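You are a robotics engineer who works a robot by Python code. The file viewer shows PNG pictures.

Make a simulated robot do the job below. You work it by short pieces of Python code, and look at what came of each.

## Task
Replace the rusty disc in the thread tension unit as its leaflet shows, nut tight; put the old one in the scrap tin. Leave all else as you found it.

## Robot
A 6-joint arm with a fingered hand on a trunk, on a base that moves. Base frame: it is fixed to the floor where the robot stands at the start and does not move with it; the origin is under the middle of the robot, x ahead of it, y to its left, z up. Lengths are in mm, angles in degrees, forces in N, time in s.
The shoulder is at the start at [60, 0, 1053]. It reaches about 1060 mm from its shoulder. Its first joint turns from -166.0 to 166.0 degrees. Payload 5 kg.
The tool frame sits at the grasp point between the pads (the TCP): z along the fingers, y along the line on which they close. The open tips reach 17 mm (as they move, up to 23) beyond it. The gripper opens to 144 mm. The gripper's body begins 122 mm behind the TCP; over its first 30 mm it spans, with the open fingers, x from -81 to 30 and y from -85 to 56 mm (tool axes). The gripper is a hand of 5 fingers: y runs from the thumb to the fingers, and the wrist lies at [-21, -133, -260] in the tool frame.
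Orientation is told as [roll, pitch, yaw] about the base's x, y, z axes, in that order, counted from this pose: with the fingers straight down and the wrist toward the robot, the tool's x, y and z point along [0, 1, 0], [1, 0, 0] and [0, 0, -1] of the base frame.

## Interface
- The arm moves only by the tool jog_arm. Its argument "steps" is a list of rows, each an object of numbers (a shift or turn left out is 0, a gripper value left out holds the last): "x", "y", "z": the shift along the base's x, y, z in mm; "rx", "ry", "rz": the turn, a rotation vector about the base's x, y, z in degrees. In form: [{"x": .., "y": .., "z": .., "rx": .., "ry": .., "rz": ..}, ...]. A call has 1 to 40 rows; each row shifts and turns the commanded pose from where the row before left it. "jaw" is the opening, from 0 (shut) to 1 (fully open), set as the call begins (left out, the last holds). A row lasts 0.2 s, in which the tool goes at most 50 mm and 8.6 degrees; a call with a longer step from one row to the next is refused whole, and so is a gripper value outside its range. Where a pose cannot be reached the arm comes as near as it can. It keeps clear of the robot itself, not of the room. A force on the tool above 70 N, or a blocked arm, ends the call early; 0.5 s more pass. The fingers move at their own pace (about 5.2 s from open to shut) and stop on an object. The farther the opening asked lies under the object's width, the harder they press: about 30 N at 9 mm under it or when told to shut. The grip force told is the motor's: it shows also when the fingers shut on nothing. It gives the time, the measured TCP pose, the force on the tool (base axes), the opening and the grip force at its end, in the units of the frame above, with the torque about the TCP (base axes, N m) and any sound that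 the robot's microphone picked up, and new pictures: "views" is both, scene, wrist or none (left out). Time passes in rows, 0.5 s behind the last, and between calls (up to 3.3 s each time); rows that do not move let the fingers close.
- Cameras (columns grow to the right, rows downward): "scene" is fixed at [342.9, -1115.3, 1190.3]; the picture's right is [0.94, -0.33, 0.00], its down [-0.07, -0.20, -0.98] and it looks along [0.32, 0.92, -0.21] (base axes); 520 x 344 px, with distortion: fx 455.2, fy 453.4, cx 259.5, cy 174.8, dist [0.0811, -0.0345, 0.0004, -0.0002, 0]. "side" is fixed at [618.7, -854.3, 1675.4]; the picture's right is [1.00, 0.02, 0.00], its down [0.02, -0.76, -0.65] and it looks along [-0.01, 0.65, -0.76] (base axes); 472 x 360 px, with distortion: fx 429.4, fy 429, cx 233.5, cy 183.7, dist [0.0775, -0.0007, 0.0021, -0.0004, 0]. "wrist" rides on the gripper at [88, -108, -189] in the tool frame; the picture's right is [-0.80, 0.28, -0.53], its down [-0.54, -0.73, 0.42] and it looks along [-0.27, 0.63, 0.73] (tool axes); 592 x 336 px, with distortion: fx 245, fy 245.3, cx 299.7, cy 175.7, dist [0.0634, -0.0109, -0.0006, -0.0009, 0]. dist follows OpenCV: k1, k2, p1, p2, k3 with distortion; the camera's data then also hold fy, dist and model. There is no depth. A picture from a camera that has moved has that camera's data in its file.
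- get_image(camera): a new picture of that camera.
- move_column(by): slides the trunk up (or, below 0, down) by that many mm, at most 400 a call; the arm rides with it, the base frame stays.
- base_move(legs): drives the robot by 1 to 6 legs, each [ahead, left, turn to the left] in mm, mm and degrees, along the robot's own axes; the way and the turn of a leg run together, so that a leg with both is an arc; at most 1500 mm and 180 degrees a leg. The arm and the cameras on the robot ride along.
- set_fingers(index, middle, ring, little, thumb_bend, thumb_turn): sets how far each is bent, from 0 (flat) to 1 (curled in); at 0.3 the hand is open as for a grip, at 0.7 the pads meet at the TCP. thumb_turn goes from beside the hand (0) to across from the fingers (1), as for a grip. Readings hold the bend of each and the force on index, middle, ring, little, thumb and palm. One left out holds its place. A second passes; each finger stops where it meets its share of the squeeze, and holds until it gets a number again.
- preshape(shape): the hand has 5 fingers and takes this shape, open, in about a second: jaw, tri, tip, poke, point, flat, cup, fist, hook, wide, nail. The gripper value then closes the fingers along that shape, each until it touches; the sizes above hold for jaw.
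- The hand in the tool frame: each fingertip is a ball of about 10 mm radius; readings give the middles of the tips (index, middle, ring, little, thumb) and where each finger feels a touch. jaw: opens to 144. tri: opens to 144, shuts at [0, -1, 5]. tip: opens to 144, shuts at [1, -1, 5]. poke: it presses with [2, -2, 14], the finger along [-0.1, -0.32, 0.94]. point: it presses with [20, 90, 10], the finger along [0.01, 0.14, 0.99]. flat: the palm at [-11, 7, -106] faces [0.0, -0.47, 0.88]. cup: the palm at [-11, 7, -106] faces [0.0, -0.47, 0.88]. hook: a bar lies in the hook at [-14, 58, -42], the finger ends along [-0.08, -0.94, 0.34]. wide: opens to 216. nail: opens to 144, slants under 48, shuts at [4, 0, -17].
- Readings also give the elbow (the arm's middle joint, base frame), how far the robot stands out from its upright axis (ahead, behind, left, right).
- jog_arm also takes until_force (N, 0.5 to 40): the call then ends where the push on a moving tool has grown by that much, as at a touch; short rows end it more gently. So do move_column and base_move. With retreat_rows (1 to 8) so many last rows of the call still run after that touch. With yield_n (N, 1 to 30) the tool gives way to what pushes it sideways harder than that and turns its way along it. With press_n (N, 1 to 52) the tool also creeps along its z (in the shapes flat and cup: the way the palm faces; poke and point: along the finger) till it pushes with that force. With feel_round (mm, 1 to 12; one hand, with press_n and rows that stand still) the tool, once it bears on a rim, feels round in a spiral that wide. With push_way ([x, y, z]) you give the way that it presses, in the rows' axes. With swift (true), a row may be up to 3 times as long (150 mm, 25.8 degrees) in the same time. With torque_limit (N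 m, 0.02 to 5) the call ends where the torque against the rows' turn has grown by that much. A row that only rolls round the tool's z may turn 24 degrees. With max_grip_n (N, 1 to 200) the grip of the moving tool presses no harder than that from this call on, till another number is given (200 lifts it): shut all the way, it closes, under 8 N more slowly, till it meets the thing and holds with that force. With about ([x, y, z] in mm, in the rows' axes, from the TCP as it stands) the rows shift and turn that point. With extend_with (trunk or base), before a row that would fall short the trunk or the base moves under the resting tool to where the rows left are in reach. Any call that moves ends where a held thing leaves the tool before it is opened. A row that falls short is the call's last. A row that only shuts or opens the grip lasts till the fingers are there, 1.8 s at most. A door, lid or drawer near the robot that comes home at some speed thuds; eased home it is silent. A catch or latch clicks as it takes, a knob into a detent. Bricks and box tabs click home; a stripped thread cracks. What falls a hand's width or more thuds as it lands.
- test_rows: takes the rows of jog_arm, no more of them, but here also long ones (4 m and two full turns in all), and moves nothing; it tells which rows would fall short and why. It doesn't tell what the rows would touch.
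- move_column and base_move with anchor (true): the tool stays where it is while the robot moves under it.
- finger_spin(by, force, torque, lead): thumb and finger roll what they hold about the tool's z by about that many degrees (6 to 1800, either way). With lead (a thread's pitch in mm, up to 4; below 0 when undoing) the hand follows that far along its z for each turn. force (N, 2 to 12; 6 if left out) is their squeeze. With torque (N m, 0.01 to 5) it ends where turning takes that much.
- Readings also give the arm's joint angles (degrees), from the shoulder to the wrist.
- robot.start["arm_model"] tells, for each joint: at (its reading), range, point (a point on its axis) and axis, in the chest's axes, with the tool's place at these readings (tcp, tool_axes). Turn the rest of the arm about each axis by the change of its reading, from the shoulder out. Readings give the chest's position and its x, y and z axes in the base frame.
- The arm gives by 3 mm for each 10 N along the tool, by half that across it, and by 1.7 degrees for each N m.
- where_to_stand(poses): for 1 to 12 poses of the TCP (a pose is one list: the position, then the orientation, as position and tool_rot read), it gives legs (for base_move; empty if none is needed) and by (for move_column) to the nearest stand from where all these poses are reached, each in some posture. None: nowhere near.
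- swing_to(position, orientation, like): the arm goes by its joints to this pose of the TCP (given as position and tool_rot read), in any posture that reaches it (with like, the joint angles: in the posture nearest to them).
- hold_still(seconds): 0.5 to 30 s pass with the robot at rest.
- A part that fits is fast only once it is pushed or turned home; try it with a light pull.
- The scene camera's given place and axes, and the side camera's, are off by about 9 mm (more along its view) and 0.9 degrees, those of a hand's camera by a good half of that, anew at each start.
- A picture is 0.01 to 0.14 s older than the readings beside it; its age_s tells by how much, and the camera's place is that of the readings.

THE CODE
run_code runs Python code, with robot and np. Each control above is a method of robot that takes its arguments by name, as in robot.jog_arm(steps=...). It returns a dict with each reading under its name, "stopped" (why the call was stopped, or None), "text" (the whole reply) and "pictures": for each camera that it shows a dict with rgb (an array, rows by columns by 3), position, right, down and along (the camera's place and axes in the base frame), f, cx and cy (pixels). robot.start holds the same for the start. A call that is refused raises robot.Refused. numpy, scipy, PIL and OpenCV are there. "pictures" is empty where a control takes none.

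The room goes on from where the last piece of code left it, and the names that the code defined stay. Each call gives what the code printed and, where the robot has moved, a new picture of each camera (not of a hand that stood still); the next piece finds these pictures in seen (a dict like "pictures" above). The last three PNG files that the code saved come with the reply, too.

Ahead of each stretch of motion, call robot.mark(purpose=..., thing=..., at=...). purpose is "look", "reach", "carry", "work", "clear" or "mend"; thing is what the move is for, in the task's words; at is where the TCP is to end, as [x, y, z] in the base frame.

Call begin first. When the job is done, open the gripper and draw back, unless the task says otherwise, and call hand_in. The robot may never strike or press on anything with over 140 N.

Request:
begin()

```text
The code runs in /workdir/runs/start0.
clock: 0.0
position: [278.4, -412.2, 1039.0]
tool_rot: [0.1, 0.0, -0.1]
contact_force: [0.8, 0.2, -0.6]
torque: [-0.05, 0.01, -0.02]
gripper_width: 144.0
finger_force: 0.0
shape: jaw
bend: [0.3, 0.3, 0.3, 0.3, 0.3, 0.97]
finger forces: [0.0, 0.0, 0.0, 0.1, 0.1, 0.0]
fingertips: [[9.1, 80.5, 4.8], [-15.7, 82.6, 6.6], [-39.2, 83.1, 0.0], [-61.7, 80.2, -25.8], [0.4, -83.0, 3.4]]
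joint angles: [79.0, 0.6, 0.0, 109.8, 17.2, 79.6, -116.6]
elbow: [66.5, -42.4, 1405.9]
trunk travel left (down, up): [-462.0, 128.0]
robot x, y, heading: [-2.7, -0.6, 0.2]
stands out: [385.0, 319.0, 319.0, 501.0]
chest position: [-0.9, -0.6, 1052.0]
chest axes: [[1.0, 0.0, 0.0], [0.0, 1.0, 0.0006], [0.0, -0.0006, 1.0]]
at 0 s; pictures: scene, wrist, side
```

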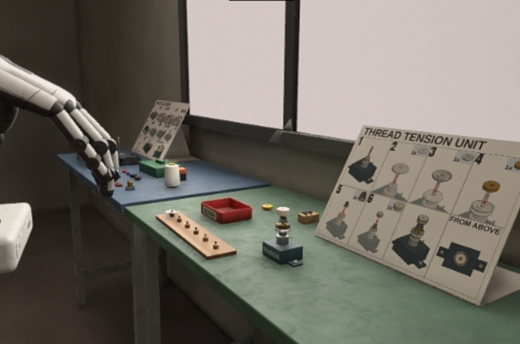

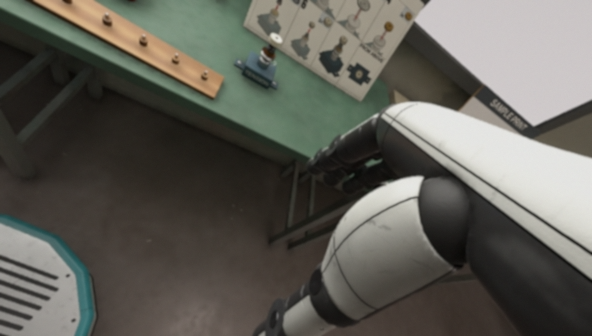

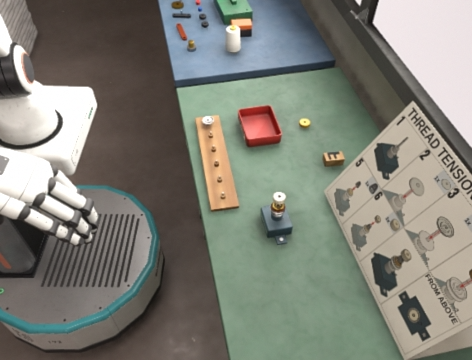

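```python
from PIL import Image
import cv2
print(robot.start.keys())
print(robot.start['arm_model'])
P=robot.start['pictures']
for k,v in P.items():
    print(k,{a:b for a,b in v.items() if a!='rgb'})
def crop(p,box,s,name):
    im=Image.fromarray(p['rgb'] if isinstance(p,dict) else p).crop(box)
    im=im.resize((im.width*s,im.height*s),Image.BICUBIC); im.save(name)
crop(P['scene'],(310,115,520,315),5,'a.png')
crop(P['side'],(320,95,472,360),4,'b.png')
crop(P['scene'],(145,185,330,280),6,'c.png')
```

```text
dict_keys(['stopped', 'text', 'clock', 'position', 'tool_rot', 'contact_force', 'torque', 'gripper_width', 'finger_force', 'shape', 'bend', 'finger forces', 'fingertips', 'joint angles', 'elbow', 'trunk travel left (down, up)', 'robot x, y, heading', 'stands out', 'chest position', 'chest axes', 'pictures', 'arm_model'])
{'at': [78.97, 0.58, 0.0, 109.78, 17.17, 79.55, -116.63], 'range': [[-164.0, 164.0], [-84.0, 118.0], [0.0, 0.0], [2.0, 147.0], [-164.0, 164.0], [-164.0, 164.0], [-172.0, 172.0]], 'point': [[60.0, 0.6, -171.4], [60.0, 0.7, 0.2], [60.3, -0.3, 106.4], [68.2, -41.0, 353.6], [94.4, -175.2, 344.7], [144.4, -432.0, 247.8], [186.5, -432.1, 191.9]], 'axis': [[0.0, -0.0006, -1.0], [0.9815, 0.1912, -0.0002], [0.0, 0.0, 0.0], [0.9815, 0.1912, -0.0002], [0.1793, -0.9205, -0.3472], [0.9187, -0.3893, 0.0659], [0.6013, -0.001, -0.799]], 'slides': [False, False, False, False, False, False, False], 'tcp': [277.6, -410.9, -12.5], 'tool_axes': [[0.0012, 1.0, -0.0003], [1.0, -0.0012, -0.0006], [-0.0006, -0.0003, -1.0]]}
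scene {'position': array([  342.9, -1115.3,  1190.3]), 'right': array([ 0.9442, -0.3294,  0.    ]), 'down': array([-0.0703, -0.2016, -0.9769]), 'along': array([ 0.3218,  0.9224, -0.2135]), 'f': 455.2, 'cx': 259.5, 'cy': 174.8, 'fy': 453.4, 'dist': array([ 0.0811, -0.0345,  0.0004, -0.0002,  0.    ]), 'model': 'radial', 'age_s': 0.043}
wrist {'position': array([ 169.5, -325.5, 1226.6]), 'right': array([ 0.2844, -0.7969,  0.533 ]), 'down': array([-0.7259, -0.5421, -0.4234]), 'along': array([ 0.6264, -0.2664, -0.7325]), 'f': 245.0, 'cx': 299.7, 'cy': 175.7, 'fy': 245.3, 'dist': array([ 0.0634, -0.0109, -0.0006, -0.0009,  0.    ]), 'model': 'radial', 'age_s': 0.019}
side {'position': array([ 618.7, -854.3, 1675.4]), 'right': array([0.9998, 0.0213, 0.    ]), 'down': array([ 0.0163, -0.7637, -0.6454]), 'along': array([-0.0137,  0.6452, -0.7639]), 'f': 429.4, 'cx': 233.5, 'cy': 183.7, 'fy': 429.0, 'dist': array([ 0.0775, -0.0007,  0.0021, -0.0004,  0.    ]), 'model': 'radial', 'age_s': 0.048}
at 0 s; pictures: a.png, b.png, c.png
```

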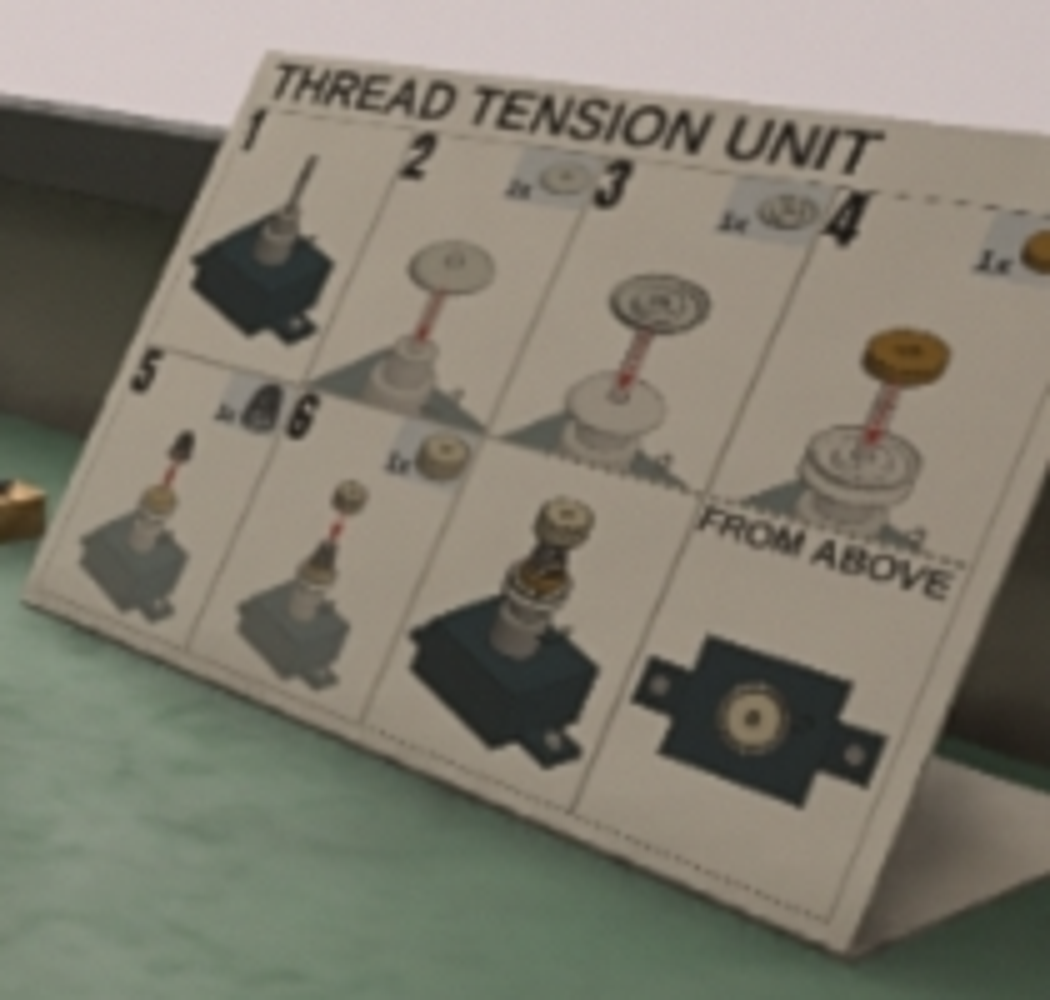

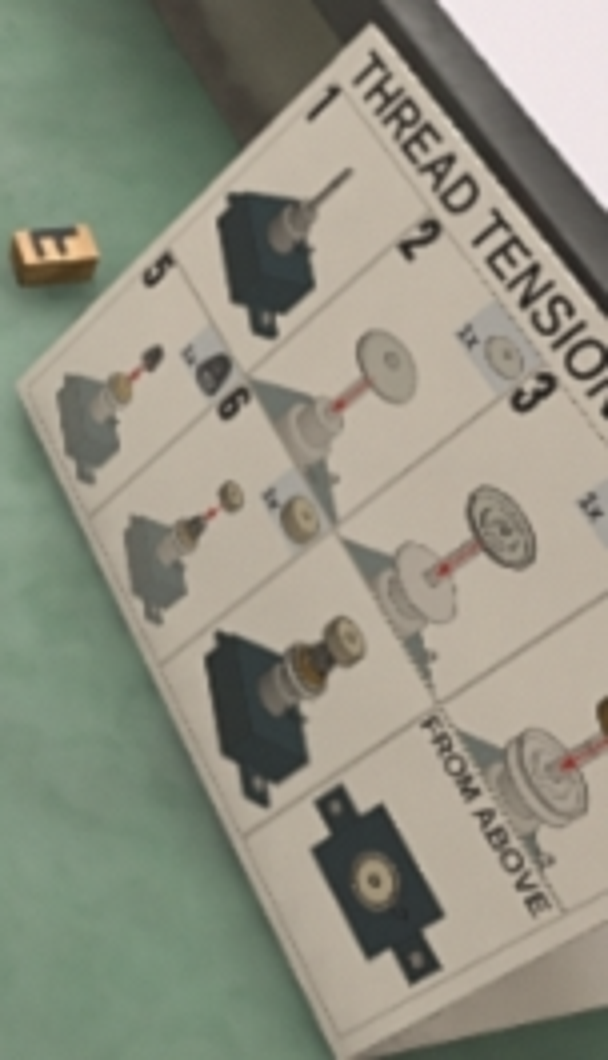

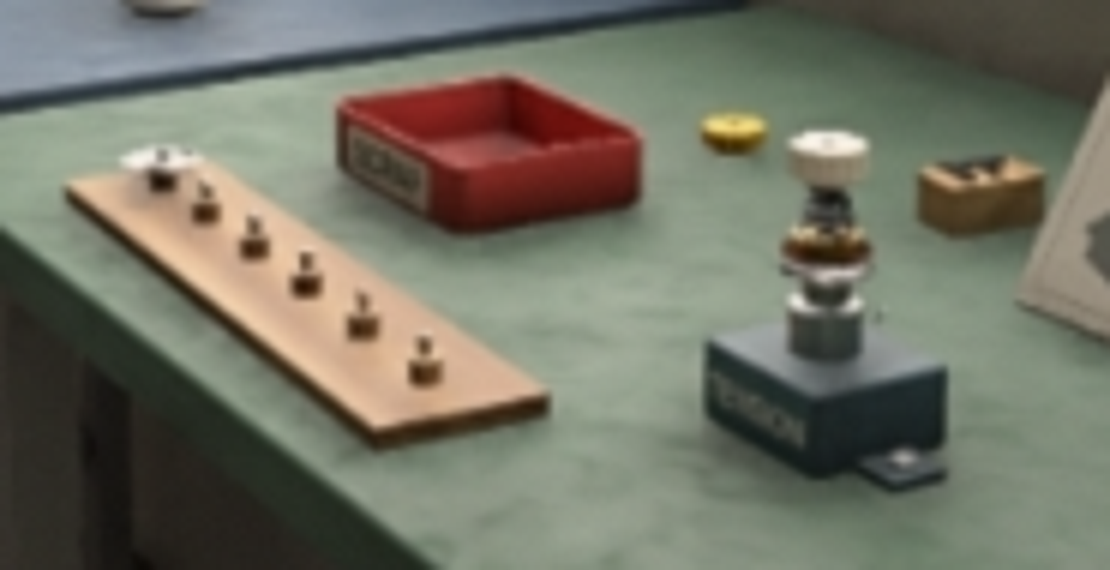

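```python
def avg(cam,n=8):
    ims=[]
    for i in range(n):
        r=robot.get_image(camera=cam); p=r['pictures'][cam]; ims.append(p['rgb'].astype(float))
    p=dict(p); p['rgb']=np.clip(np.mean(ims,0),0,255).astype(np.uint8); p['f32']=np.mean(ims,0)
    return p
S0=avg('scene');D0=avg('side');W0=avg('wrist')
def crop(p,box,s,name=None):
    im=Image.fromarray(p['rgb'] if isinstance(p,dict) else p).crop(box)
    im=im.resize((im.width*s,im.height*s),Image.LANCZOS)
    if name: im.save(name)
    return im
def hcat(ims,name):
    W=sum(i.width for i in ims);H=max(i.height for i in ims)
    o=Image.new('RGB',(W,H));x=0
    for i in ims: o.paste(i,(x,0));x+=i.width
    o.save(name)
hcat([crop(S0,(258,200,308,270),12),crop(D0,(254,184,304,254),12)],'a.png')
hcat([crop(S0,(152,200,202,240),12),crop(D0,(186,106,236,156),12)],'b.png')
crop(W0,(200,0,430,110),5,'c.png')
print(robot.get_image(camera='side')['text'])
```

```text
taken
at 0 s; pictures: a.png, b.png, c.png
```

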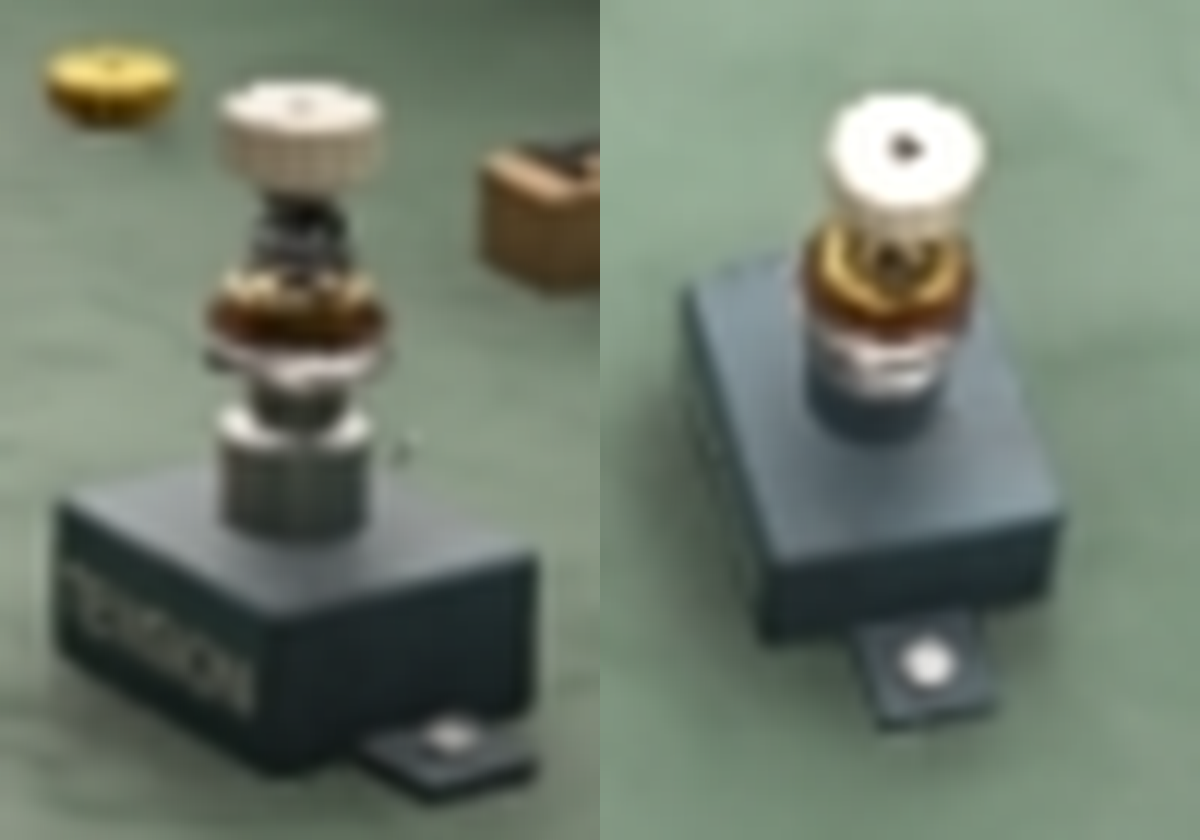

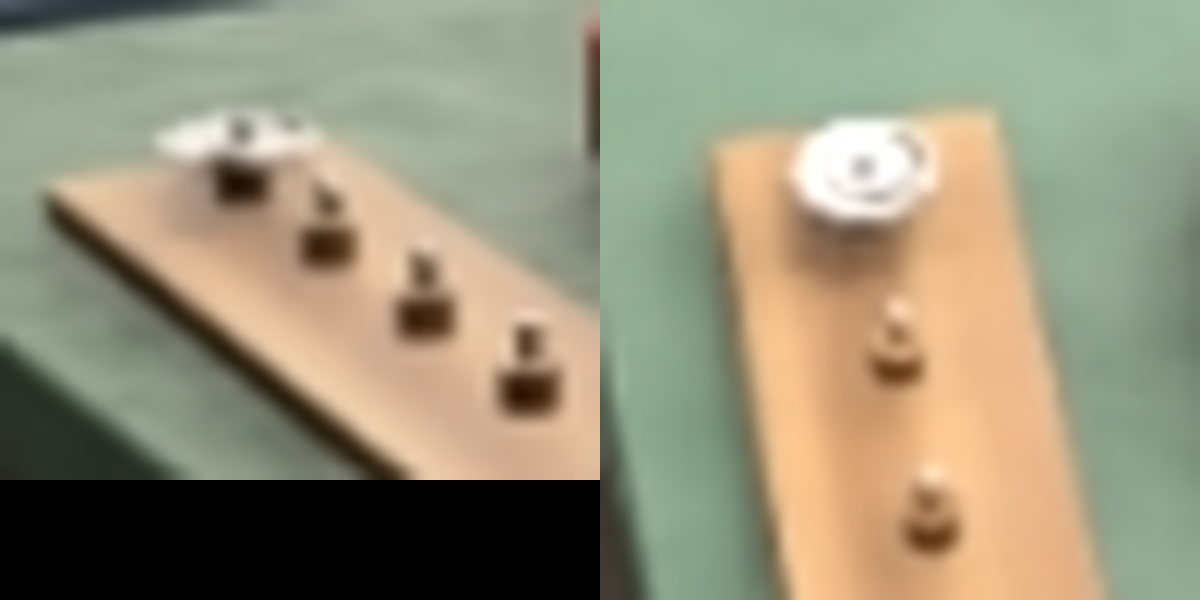

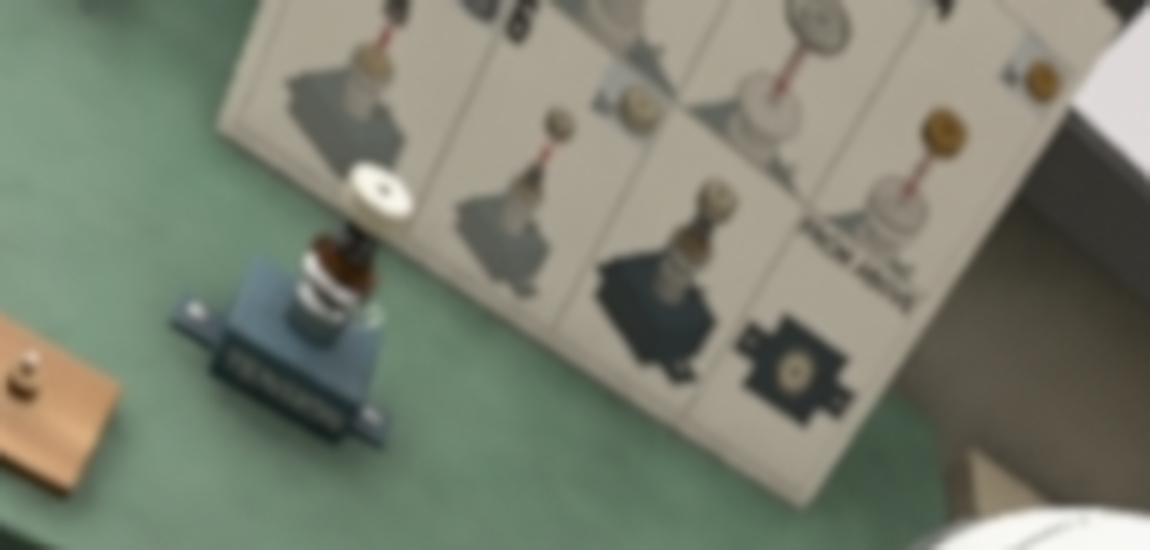

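```python
from scipy.spatial.transform import Rotation as Rot
from scipy.optimize import least_squares
np.set_printoptions(precision=2,suppress=True)
def K(p): return np.array([[p['f'],0,p['cx']],[0,p['fy'],p['cy']],[0,0,1.]])
def Rc(p): return np.array([p['right'],p['down'],p['along']])
def ray(p,uv):
    x=cv2.undistortPoints(np.array([[uv]],float),K(p),np.array(p['dist']))[0,0]
    d=Rc(p).T@np.array([x[0],x[1],1]);return np.array(p['position'],float),d/np.linalg.norm(d)
def proj(p,X):
    X=np.atleast_2d(X).astype(float);Xc=(X-p['position'])@Rc(p).T
    return cv2.projectPoints(Xc,np.zeros(3),np.zeros(3),K(p),np.array(p['dist']))[0][:,0]
def tri(obs):
    A=np.zeros((3,3));b=np.zeros(3)
    for p,uv in obs:
        o,d=ray(p,uv);M=np.eye(3)-np.outer(d,d);A+=M;b+=M@o
    X=np.linalg.solve(A,b)
    return X,[ (proj(p,X)[0]-uv).round(1) for p,uv in obs]
def onz(p,uv,z):
    o,d=ray(p,uv);return o+d*(z-o[2])/d[2]
def cp(x,y,x0,y0,s): return (x0+x/s-0.5,y0+y/s-0.5)
pts={
'nut':[(S0,cp(302,106,258,200,12)),(D0,cp(305,148,254,184,12)),(W0,cp(383,189,200,0,5))],
'screw':[(S0,cp(452,735,258,200,12)),(D0,cp(328,660,254,184,12)),(W0,cp(371,416,200,0,5))],
'boxc1':[(S0,cp(275,618,258,200,12)),(D0,cp(165,565,254,184,12))],
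'boxc2':[(S0,cp(540,552,258,200,12)),(D0,cp(466,512,254,184,12))],
'boxc3':[(S0,cp(55,500,258,200,12)),(D0,cp(85,285,254,184,12))],
'peg6base':[(S0,cp(425,372,145,185,6)),(D0,(222.7,196.5)),(W0,cp(22,385,200,0,5))],
'peg2base':[(S0,cp(328,248,152,200,12)),(D0,cp(297,365,186,106,12))],
'newdisc':[(S0,cp(241,138,152,200,12)),(D0,cp(264,171,186,106,12))],
'bc1':[(S0,cp(45,190,152,200,12)),(D0,cp(112,142,186,106,12))],
'bc2':[(S0,cp(378,432,145,185,6)),(D0,(211.5,209))],
'bc3':[(S0,cp(550,394,145,185,6)),(D0,(238.7,205.5)),(W0,cp(120,385,200,0,5))],
'yellow':[(S0,cp(113,66,258,200,12)),(D0,(304.5,121.7))],
'leafBL':[(S0,cp(20,600,310,115,5)),(D0,cp(17,388,320,95,4)),(W0,cp(217,127,200,0,5))],
'leafBR':[(S0,cp(848,955,310,115,5)),(D0,cp(338,1062,320,95,4)),(W0,cp(805,505,200,0,5))],
'leafTL':[(S0,cp(268,50,310,115,5)),(D0,cp(372,22,320,95,4))],
}
for k,o in pts.items(): print(k,*tri(o))
hcat([crop(D0,(196,150,246,220),12),crop(D0,(232,98,290,152),10)],'a.png')
crop(W0,(20,0,240,110),5,'c.png')
```

```text
nut [ 701.34 -262.71  926.87] [array([ 4.2, -5. ]), array([-2.4,  2.6]), array([-3.7,  1.5])]
screw [ 711.76 -308.06  825.17] [array([ 4.3, -4.7]), array([-2.3,  2.4]), array([-3. ,  1.2])]
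boxc1 [ 683.73 -280.3   828.4 ] [array([1.4, 0.4]), array([-1.1, -0.6])]
boxc2 [ 742.92 -264.6   827.12] [array([1.9, 0.5]), array([-1.5, -0.9])]
boxc3 [ 668.74 -209.99  826.77] [array([1.6, 0.5]), array([-1.3, -0.7])]
peg6base [ 572.77 -192.22  831.35] [array([ 4.5, -4.4]), array([-1.9,  2.6]), array([-4. ,  1.6])]
peg2base [527.93  62.46 807.43] [array([1.3, 0.4]), array([-1.1, -0.6])]
newdisc [517.35 120.92 817.67] [array([1.1, 0.4]), array([-0.9, -0.5])]
bc1 [475.74 150.55 800.59] [array([1.2, 0.4]), array([-1. , -0.5])]
bc2 [ 545.97 -201.18  803.87] [array([1.6, 0.5]), array([-1.2, -0.6])]
bc3 [ 613.   -216.48  827.15] [array([ 4.5, -4.7]), array([-2. ,  2.6]), array([-3.7,  1.6])]
yellow [808.35 136.28 802.65] [array([1.5, 0.4]), array([-1.4, -0.7])]
leafBL [ 827.09 -161.99  821.41] [array([ 4.6, -5. ]), array([-2.6,  2.4]), array([-3.4,  1.6])]
leafBR [ 928.28 -568.97  824.96] [array([ 5.4, -7. ]), array([-3.1,  2.1]), array([-2.8,  1.4])]
leafTL [ 991.78  -85.19 1064.18] [array([1.8, 0.3]), array([-2., -1.])]
at 0 s; pictures: a.png, c.png
```

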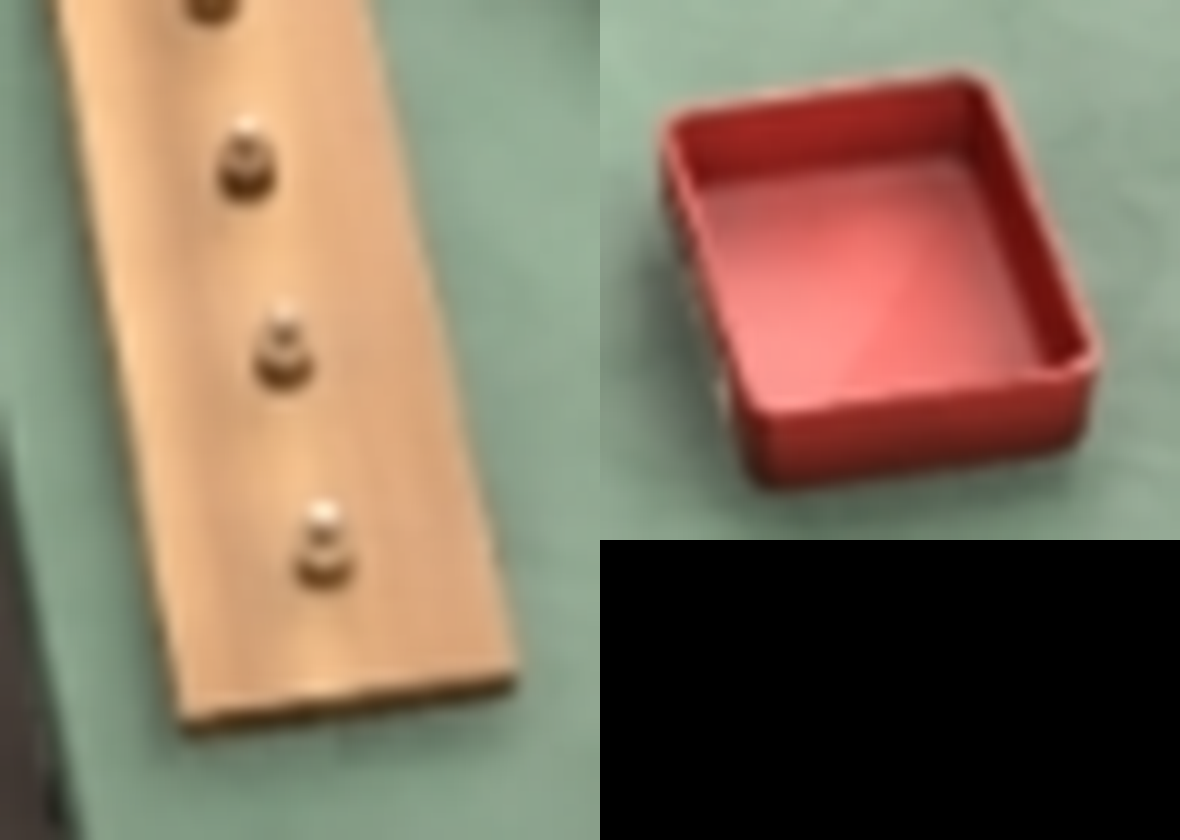

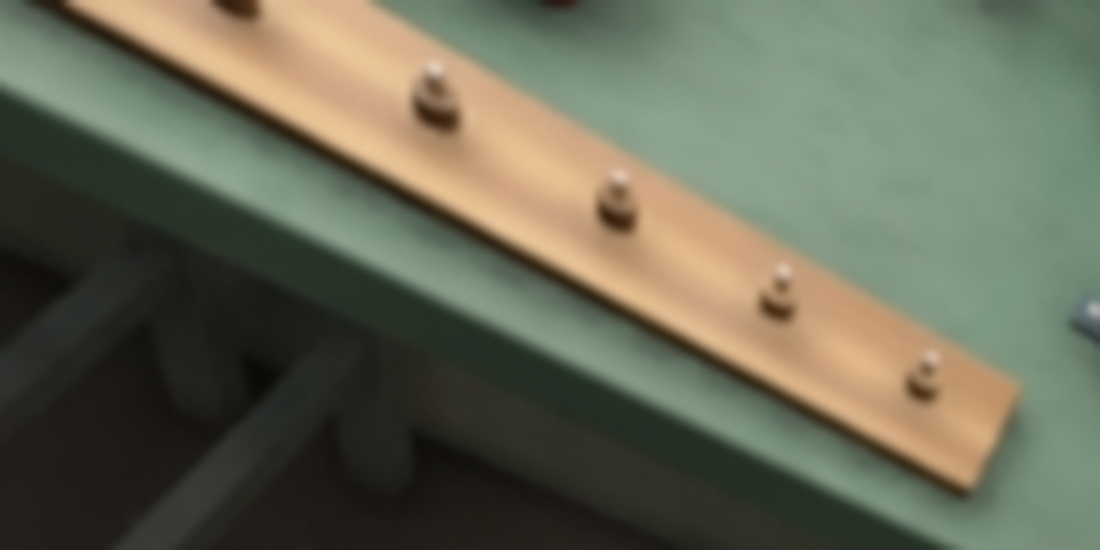

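```python
print(robot.where_to_stand(poses=[[700,-255,915,0,0,0],[700,-255,1000,0,0,0],[517,121,820,0,0,0],[573,-180,820,0,0,0],[670,100,860,0,0,0]]))
print(robot.test_rows(steps=[dict(x=422,y=157,z=-40),dict(z=-120),dict(z=80),dict(x=-127,y=75),dict(z=-140),dict(x=-56,y=300),dict(x=150,z=40)])['text'])
```

```text
{'stopped': None, 'text': 'legs: []\nby: 0.0', 'legs': [], 'by': 0.0, 'pictures': {}}
would fall short: row 6, 7 (row 6: joint 4 at its end (1 is at the shoulder); short by 105.0 mm and 0.0 degrees; another posture of the arm reaches the last pose; with extend_with the robot looks for a place from which the rows are in reach)
fingertips at the last pose, as now bent (base frame): [[748.0, 129.0, 855.0], [749.0, 104.0, 854.0], [750.0, 81.0, 860.0], [746.0, 59.0, 886.0], [584.0, 121.0, 857.0]]
at 0 s; pictures: scene, wrist, side
```

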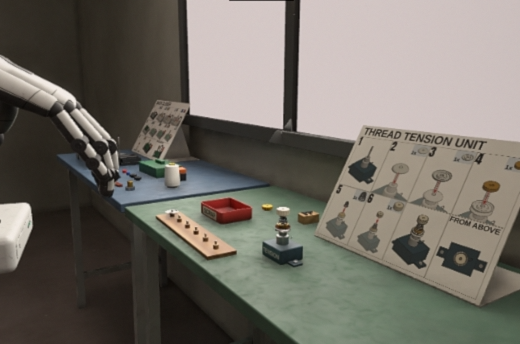

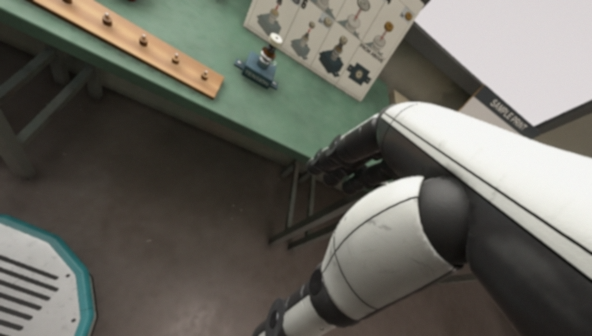

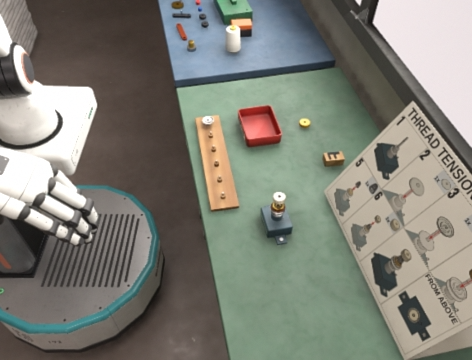

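```python
AM=robot.start['arm_model']
q0=np.array(AM['at']);pt=np.array(AM['point']);ax=np.array(AM['axis']);rng=np.array(AM['range'])
J=[0,1,3,4,5,6]
def fk(q,full=False):
    R=np.eye(3);t=np.zeros(3);ps=[]
    for i in J:
        ps.append(R@pt[i]+t)
        Ri=Rot.from_rotvec(ax[i]/np.linalg.norm(ax[i])*np.radians(q[i]-q0[i])).as_matrix()
        t=R@(pt[i]-Ri@pt[i])+t;R=R@Ri
    out=(R@np.array(AM['tcp'])+t,R@np.array(AM['tool_axes']).T)
    return out+(np.array(ps),) if full else out
R00=np.array([[0,1,0],[1,0,0],[0,0,-1.]]).T
def Rt(rpy): return Rot.from_euler('xyz',rpy,degrees=True).as_matrix()@R00
def ik(p,R,q,chest):
    def f(x):
        qq=q.copy();qq[J]=x;a,b=fk(qq)
        return np.r_[a+chest-p,300*Rot.from_matrix(b@R.T).as_rotvec()]
    s=least_squares(f,q[J]);qq=q.copy();qq[J]=s.x;return qq,np.linalg.norm(s.fun)
way=[[700,-255,1000],[700,-255,880],[573,-180,820],[550,-60,820],[517,121,820],[517,121,880],[670,100,860]]
for dx,dz in [(0,0),(0,-200),(0,-300),(-130,0)]:
  for yaw in [0,30,60]:
    q=q0.copy();p=np.array([278.4,-412.2,1039]);y0=0;print('base',dx,dz,'yaw',yaw)
    ch=np.array([dx,0,1052+dz])
    for w in way:
        for s in np.linspace(0,1,8)[1:]:
            q,e=ik(p+(np.array(w)-p)*s,Rt([0,0,y0+(yaw-y0)*s]),q,ch)
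        p=np.array(w,float);y0=yaw
        if w[2]!=1000 and w!=[517,121,880]: print('   ',w,q[J].round(),round(e,1))
```

```text
base 0 0 yaw 0
    [700, -255, 880] [ 29.  31.  93.  30.  32. -66.] 0.0
    [573, -180, 820] [  28.   18.  124.   69.   20. -102.] 0.0
    [550, -60, 820] [  13.   10.  135.   97.    9. -113.] 0.0
    [517, 121, 820] [ -17.    6.  140.  256.   12. -248.] 0.0
    [670, 100, 860] [  -9.   20.  113.  328.   13. -328.] 0.0
base 0 0 yaw 30
    [700, -255, 880] [  32.   39.   79.   27.   60. -103.] 0.0
    [573, -180, 820] [  33.   25.  113.   46.   46. -121.] 0.0
    [550, -60, 820] [  21.   15.  127.   60.   35. -119.] 0.0
    [517, 121, 820] [  -6.    8.  137.   86.   17. -114.] 0.0
    [670, 100, 860] [ -2.  23. 109.  43.  26. -77.] 0.0
base 0 0 yaw 60
    [700, -255, 880] [  33.   52.   57.   11.   91. -131.] 0.0
    [573, -180, 820] [  33.   33.   99.   25.   70. -140.] 0.0
    [550, -60, 820] [  23.   24.  115.   36.   58. -136.] 0.0
    [517, 121, 820] [   1.   15.  128.   54.   41. -126.] 0.0
    [670, 100, 860] [   3.   30.   97.   35.   53. -110.] 0.0
base 0 -200 yaw 0
    [700, -255, 880] [ 29.  22.  78.   7.  58. -54.] 0.0
    [573, -180, 820] [ 28.  -0. 113.  17.  42. -58.] 0.0
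    [550, -60, 820] [ 13. -11. 124.   6.  36. -33.] 0.0
    [517, 121, 820] [-17. -15. 128. -29.  38.  20.] 0.0
    [670, 100, 860] [ -9.   6. 100. -20.  43.   4.] 0.0
base 0 -200 yaw 30
    [700, -255, 880] [ 33.  32.  62.  10.  84. -94.] 0.0
    [573, -180, 820] [  33.    9.  103.   22.   67. -100.] 0.0
    [550, -60, 820] [ 21.  -3. 117.  24.  56. -87.] 0.0
    [517, 121, 820] [ -6. -13. 126.  15.  41. -52.] 0.0
    [670, 100, 860] [ -2.  10.  96.  11.  51. -55.] 0.0
base 0 -200 yaw 60
    [700, -255, 880] [  33.   53.   28.   -5.  123. -129.] 0.0
    [573, -180, 820] [  33.   20.   89.   10.   92. -132.] 0.0
    [550, -60, 820] [  23.    7.  105.   17.   81. -121.] 0.0
    [517, 121, 820] [  1.  -4. 117.  23.  63. -99.] 0.0
    [670, 100, 860] [  3.  19.  84.  16.  75. -97.] 0.0
base 0 -300 yaw 0
    [700, -255, 880] [ 29.  23.  62.  -2.  74. -53.] 0.0
    [573, -180, 820] [ 28.  -3. 103.   7.  58. -53.] 0.0
    [550, -60, 820] [ 13. -14. 113.  -3.  53. -32.] 0.0
    [517, 121, 820] [-17. -18. 116. -28.  55.   9.] 0.0
    [670, 100, 860] [ -9.   5.  88. -23.  59.  -4.] 0.0
base 0 -300 yaw 30
    [700, -255, 880] [ 33.  37.  41.   1. 102. -92.] 0.0
    [573, -180, 820] [ 33.   6.  92.  13.  80. -96.] 0.0
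    [550, -60, 820] [ 21.  -6. 106.  13.  70. -82.] 0.0
    [517, 121, 820] [ -6. -16. 114.   4.  57. -48.] 0.0
    [670, 100, 860] [ -2.   9.  83.   2.  66. -53.] 0.0
base 0 -300 yaw 60
    [700, -255, 880] [  33.   54.   12.  -12.  137. -130.] 27.4
    [573, -180, 820] [  35.   93.  -56.  -32.  180. -140.] 85.1
    [550, -60, 820] [  27.  102.  -76.  -27.  180. -124.] 91.8
    [517, 121, 820] [   6.  105.  -88.  -35.  180. -108.] 85.8
    [670, 100, 860] [   3.   82.  -46.  -62.  189. -136.] 0.0
base -130 0 yaw 0
    [700, -255, 880] [ 24.  50.  61.  12.  43. -50.] 0.0
    [573, -180, 820] [ 22.  32. 101.  42.  20. -69.] 0.0
    [550, -60, 820] [ 10.  25. 112.  41.  10. -53.] 0.0
    [517, 121, 820] [-12.  22. 118. -62.  10.  67.] 0.0
    [670, 100, 860] [ -7.  37.  86. -18.  24.  11.] 0.0
base -130 0 yaw 30
    [700, -255, 880] [ 27.  65.  35.  14.  74. -89.] 0.0
    [573, -180, 820] [  26.   39.   89.   37.   48. -104.] 0.0
    [550, -60, 820] [  16.   30.  104.   48.   36. -101.] 0.0
    [517, 121, 820] [ -4.  24. 114.  59.  20. -89.] 0.0
    [670, 100, 860] [ -1.  41.  79.  25.  36. -63.] 0.0
base -130 0 yaw 60
    [700, -255, 880] [  28.   77.   12.    6.  102. -120.] 38.2
    [573, -180, 820] [  27.  113.  -47.  -13.  137. -125.] 0.0
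    [550, -60, 820] [  18.  123.  -65.  -15.  140. -115.] 0.0
    [517, 121, 820] [  1. 131. -79. -17. 134. -94.] 0.0
    [670, 100, 860] [  2. 105. -39.  -6. 114. -92.] 0.0
at 0 s; pictures: none, as the robot has not moved
```

```python
LOG=[]
def show(r,keys=('stopped','clock','position','tool_rot','contact_force','torque','gripper_width','finger_force','finger forces','fingertips')):
    print('; '.join(f'{k}: {r.get(k)}' for k in keys))
last=robot.start
def rec(r):
    global last
    last=r;LOG.append(r);return r
def snap(n=4,cams=('wrist','scene','side')):
    s={c:avg(c,n) for c in cams};s['r']=last;SN.append(s);return s
SN=[dict(wrist=W0,scene=S0,side=D0,r=robot.start)]
def rows_line(d,rv=(0,0,0),step=35):
    d=np.array(d,float);rv=np.array(rv,float)
    n=int(max(1,np.ceil(np.linalg.norm(d)/step),np.ceil(np.linalg.norm(rv)/6)))
    w=np.ones(n)
    if n>=3: w=np.r_[0.5,np.ones(n-1),0.5]
    w=w/w.sum()
    return [dict(x=float(d[0]*k),y=float(d[1]*k),z=float(d[2]*k),rx=float(rv[0]*k),ry=float(rv[1]*k),rz=float(rv[2]*k)) for k in w]
robot.mark(purpose='reach',thing='nut of the thread tension unit',at=[700,-255,920])
r=rec(robot.move_column(by=-200,anchor=True));print(r['text'])
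r=rec(robot.preshape(shape='tip'));show(r)
r=rec(robot.jog_arm(steps=rows_line(np.array([530,-315,1010])-r['position']),jaw=0.5));print(r['text'])
s=snap()
```

```text
clock: 3.5
position: [277.3, -412.4, 1039.4]
tool_rot: [0.1, 0.0, -0.1]
contact_force: [0.1, -1.3, 0.0]
torque: [-0.01, -0.01, 0.01]
gripper_width: 144.0
finger_force: 0.0
shape: jaw
bend: [0.3, 0.3, 0.3, 0.3, 0.3, 0.97]
finger forces: [0.1, 0.0, 0.0, 0.0, 0.0, 0.0]
fingertips: [[9.1, 80.5, 4.8], [-15.7, 82.6, 6.6], [-39.2, 83.1, 0.0], [-61.7, 80.2, -25.8], [0.4, -83.0, 3.4]]
joint angles: [79.0, 0.1, 0.0, 82.2, 1.2, 108.9, -111.5]
elbow: [63.4, -38.9, 1206.4]
trunk travel left (down, up): [-262.0, 328.0]
robot x, y, heading: [-2.7, -0.6, 0.2]
stands out: [385.0, 319.0, 319.0, 501.0]
chest position: [0.2, -0.9, 853.7]
chest axes: [[1.0, 0.0, 0.0001], [0.0, 1.0, 0.0006], [-0.0001, -0.0006, 1.0]]
stopped: None; clock: 4.4; position: [277.1, -412.4, 1039.2]; tool_rot: [0.0, 0.0, -0.1]; contact_force: [0.3, 0.1, 0.6]; torque: [-0.04, 0.01, -0.01]; gripper_width: 136.2; finger_force: 0.0; finger forces: [0.0, 0.0, 0.0, 0.1, 0.0, 0.0]; fingertips: [[0.6, 81.2, 4.2], [-12.7, -4.7, -60.4], [-36.6, -9.8, -74.9], [-52.1, -14.0, -79.7], [0.4, -83.0, 3.4]]
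clock: 7.4
position: [529.4, -314.3, 1010.0]
tool_rot: [0.1, 0.1, -0.1]
contact_force: [-0.8, -1.0, -0.1]
torque: [0.01, 0.02, -0.01]
gripper_width: 70.7
finger_force: 0.0
shape: tip
bend: [0.5, 0.93, 0.95, 0.96, 0.51, 1.0]
finger forces: [0.0, 0.0, 0.0, 0.0, 0.1, 0.0]
fingertips: [[-0.2, 45.7, 6.3], [-12.6, -5.6, -67.6], [-35.0, -10.0, -77.6], [-50.7, -12.1, -87.9], [0.0, -46.5, 5.1]]
joint angles: [45.0, 4.8, 0.0, 81.0, 4.0, 81.2, -72.3]
elbow: [108.8, -50.4, 1203.3]
joints allow a turn about the tool's z of: [140.0, -60.0]
trunk travel left (down, up): [-262.0, 328.0]
robot x, y, heading: [-2.7, -0.6, 0.2]
stands out: [606.0, 319.0, 319.0, 404.0]
chest position: [1.2, -0.9, 853.3]
chest axes: [[1.0, 0.0001, -0.0006], [-0.0001, 1.0, 0.0004], [0.0006, -0.0004, 1.0]]
at 7 s; pictures: scene, wrist, side
```

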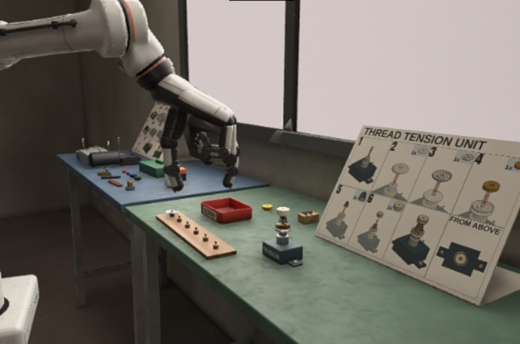

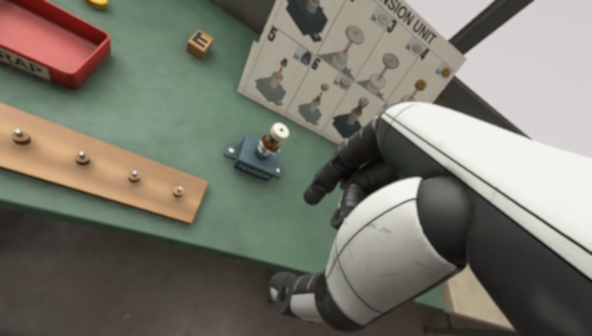

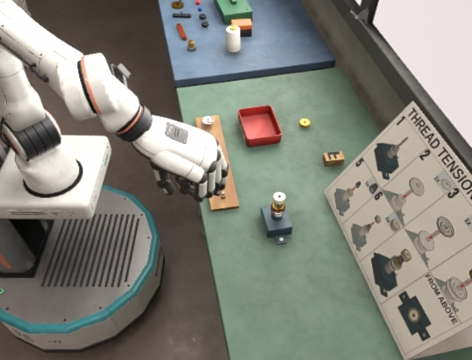

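```python
r=rec(robot.jog_arm(steps=rows_line(np.array([690,-255,975])-last['position']),jaw=0.38));show(r)
s=snap()
crop(s['wrist'],(220,170,360,290),8,'a.png')
crop(SN[1]['wrist'],(210,105,310,195),10,'b.png')
```

```text
stopped: None; clock: 9.0; position: [691.9, -253.8, 976.3]; tool_rot: [0.1, 0.3, 0.0]; contact_force: [0.6, 0.1, 0.6]; torque: [-0.01, 0.0, 0.01]; gripper_width: 55.7; finger_force: 0.0; finger forces: [0.0, 0.0, 0.0, 0.1, 0.0, 0.0]; fingertips: [[-0.1, 37.1, 5.1], [-12.6, -5.6, -67.6], [-35.0, -10.0, -77.6], [-51.8, -12.2, -87.7], [-0.1, -39.0, 3.9]]
at 9 s; pictures: scene, wrist, side, a.png, b.png
```

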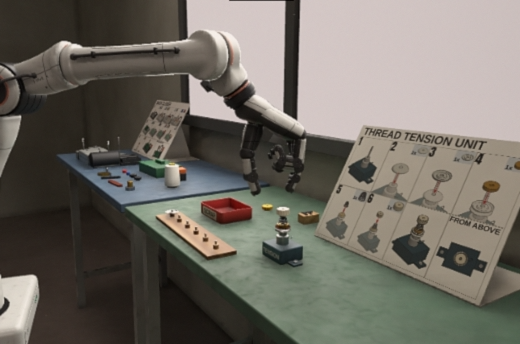

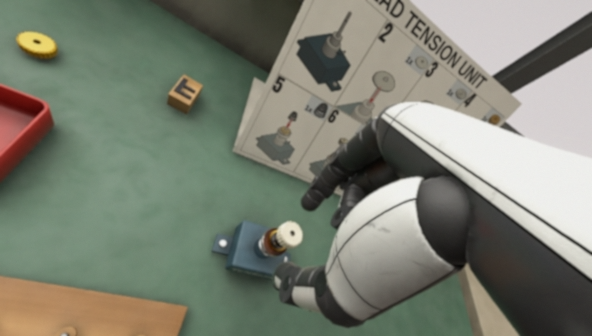

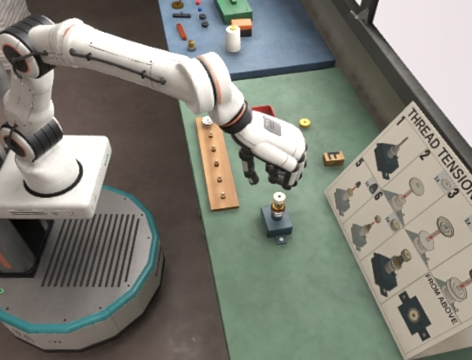

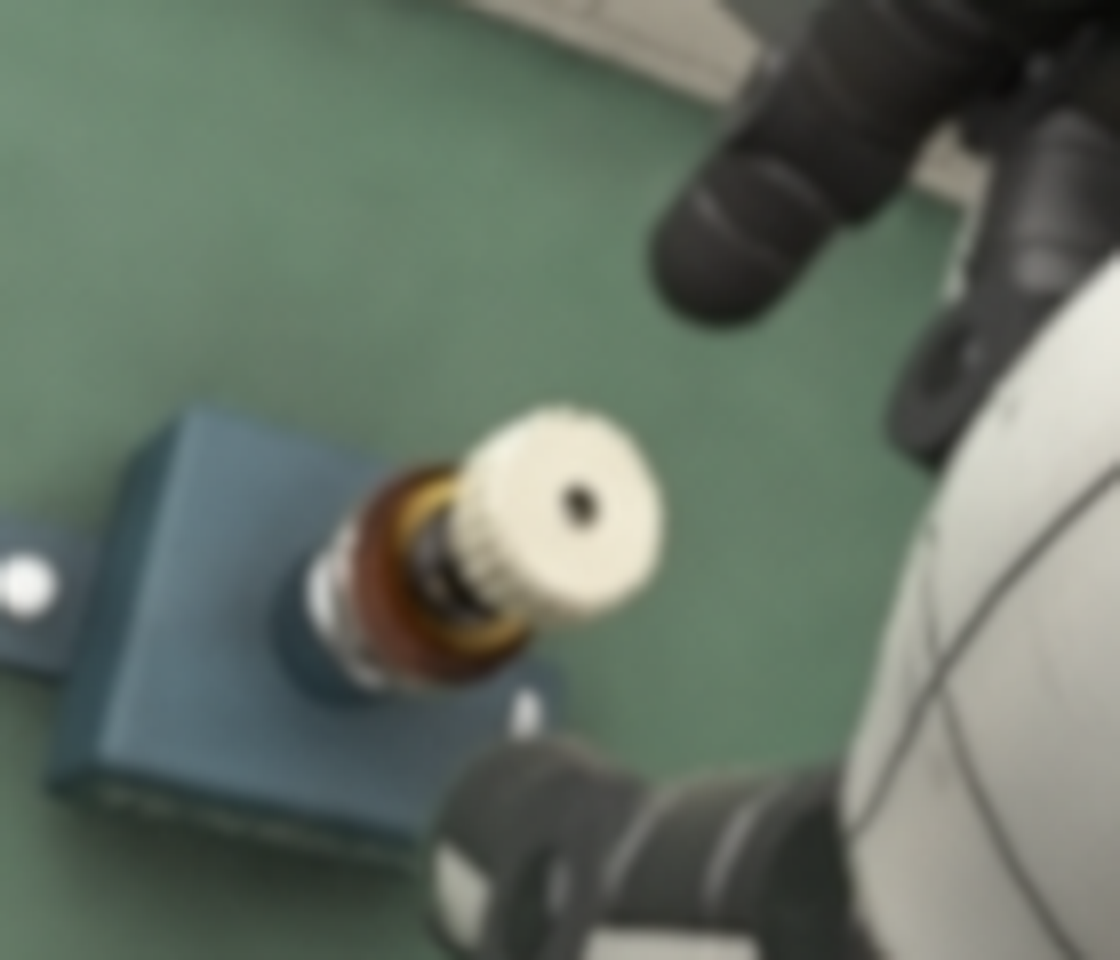

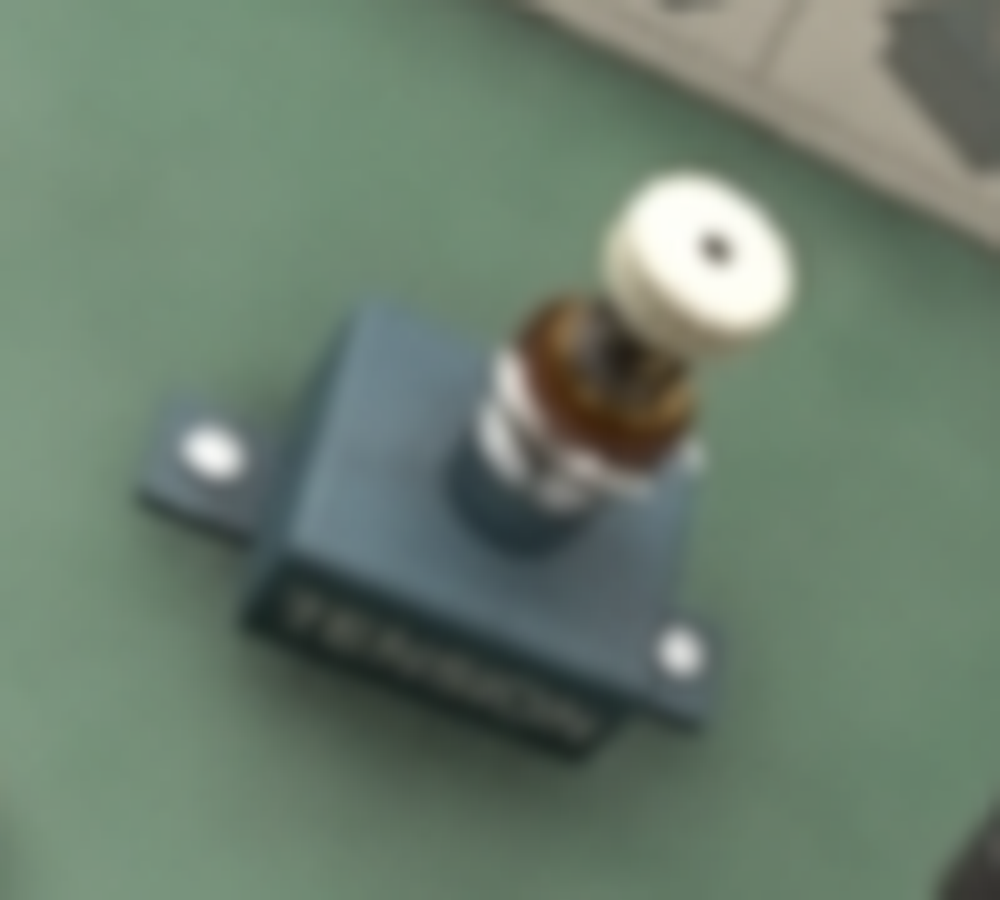

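```python
def tips(r):
    R=Rt(r['tool_rot']);return np.array(r['position'])+np.array(r['fingertips'])@R.T
from PIL import ImageDraw
def tiles(items,name,h=12,s=12,cols=4):
    ims=[]
    for lab,p,uv in items:
        u,v=uv;M=np.array([[1/s,0,u-h+0.5/s],[0,1/s,v-h+0.5/s]])
        a=cv2.warpAffine(p['rgb'],M,(2*h*s,2*h*s),flags=cv2.INTER_CUBIC|cv2.WARP_INVERSE_MAP)
        im=Image.fromarray(a);d=ImageDraw.Draw(im);c=h*s
        d.line([c-8,c,c+8,c],fill='red');d.line([c,c-8,c,c+8],fill='red');d.text((2,2),f'{lab} {u:.1f},{v:.1f}',fill='yellow');ims.append(im)
    W=2*h*s;o=Image.new('RGB',(W*cols,W*((len(ims)+cols-1)//cols)))
    for i,im in enumerate(ims): o.paste(im,(W*(i%cols),W*(i//cols)))
    o.save(name)
it=[]
for i in (1,2):
    T=tips(SN[i]['r'])
    for c in ('wrist','scene','side'):
        for j in (0,4): it.append((f'{i}{c}{j}',SN[i][c],proj(SN[i][c],T[j])[0]))
tiles(it,'a.png',h=20,s=7)
crop(SN[1]['wrist'],(0,0,296,240),4,'b.png')
crop(SN[2]['wrist'],(0,0,296,336),4,'c.png')
```

```text
at 9 s; pictures: a.png, b.png, c.png
```

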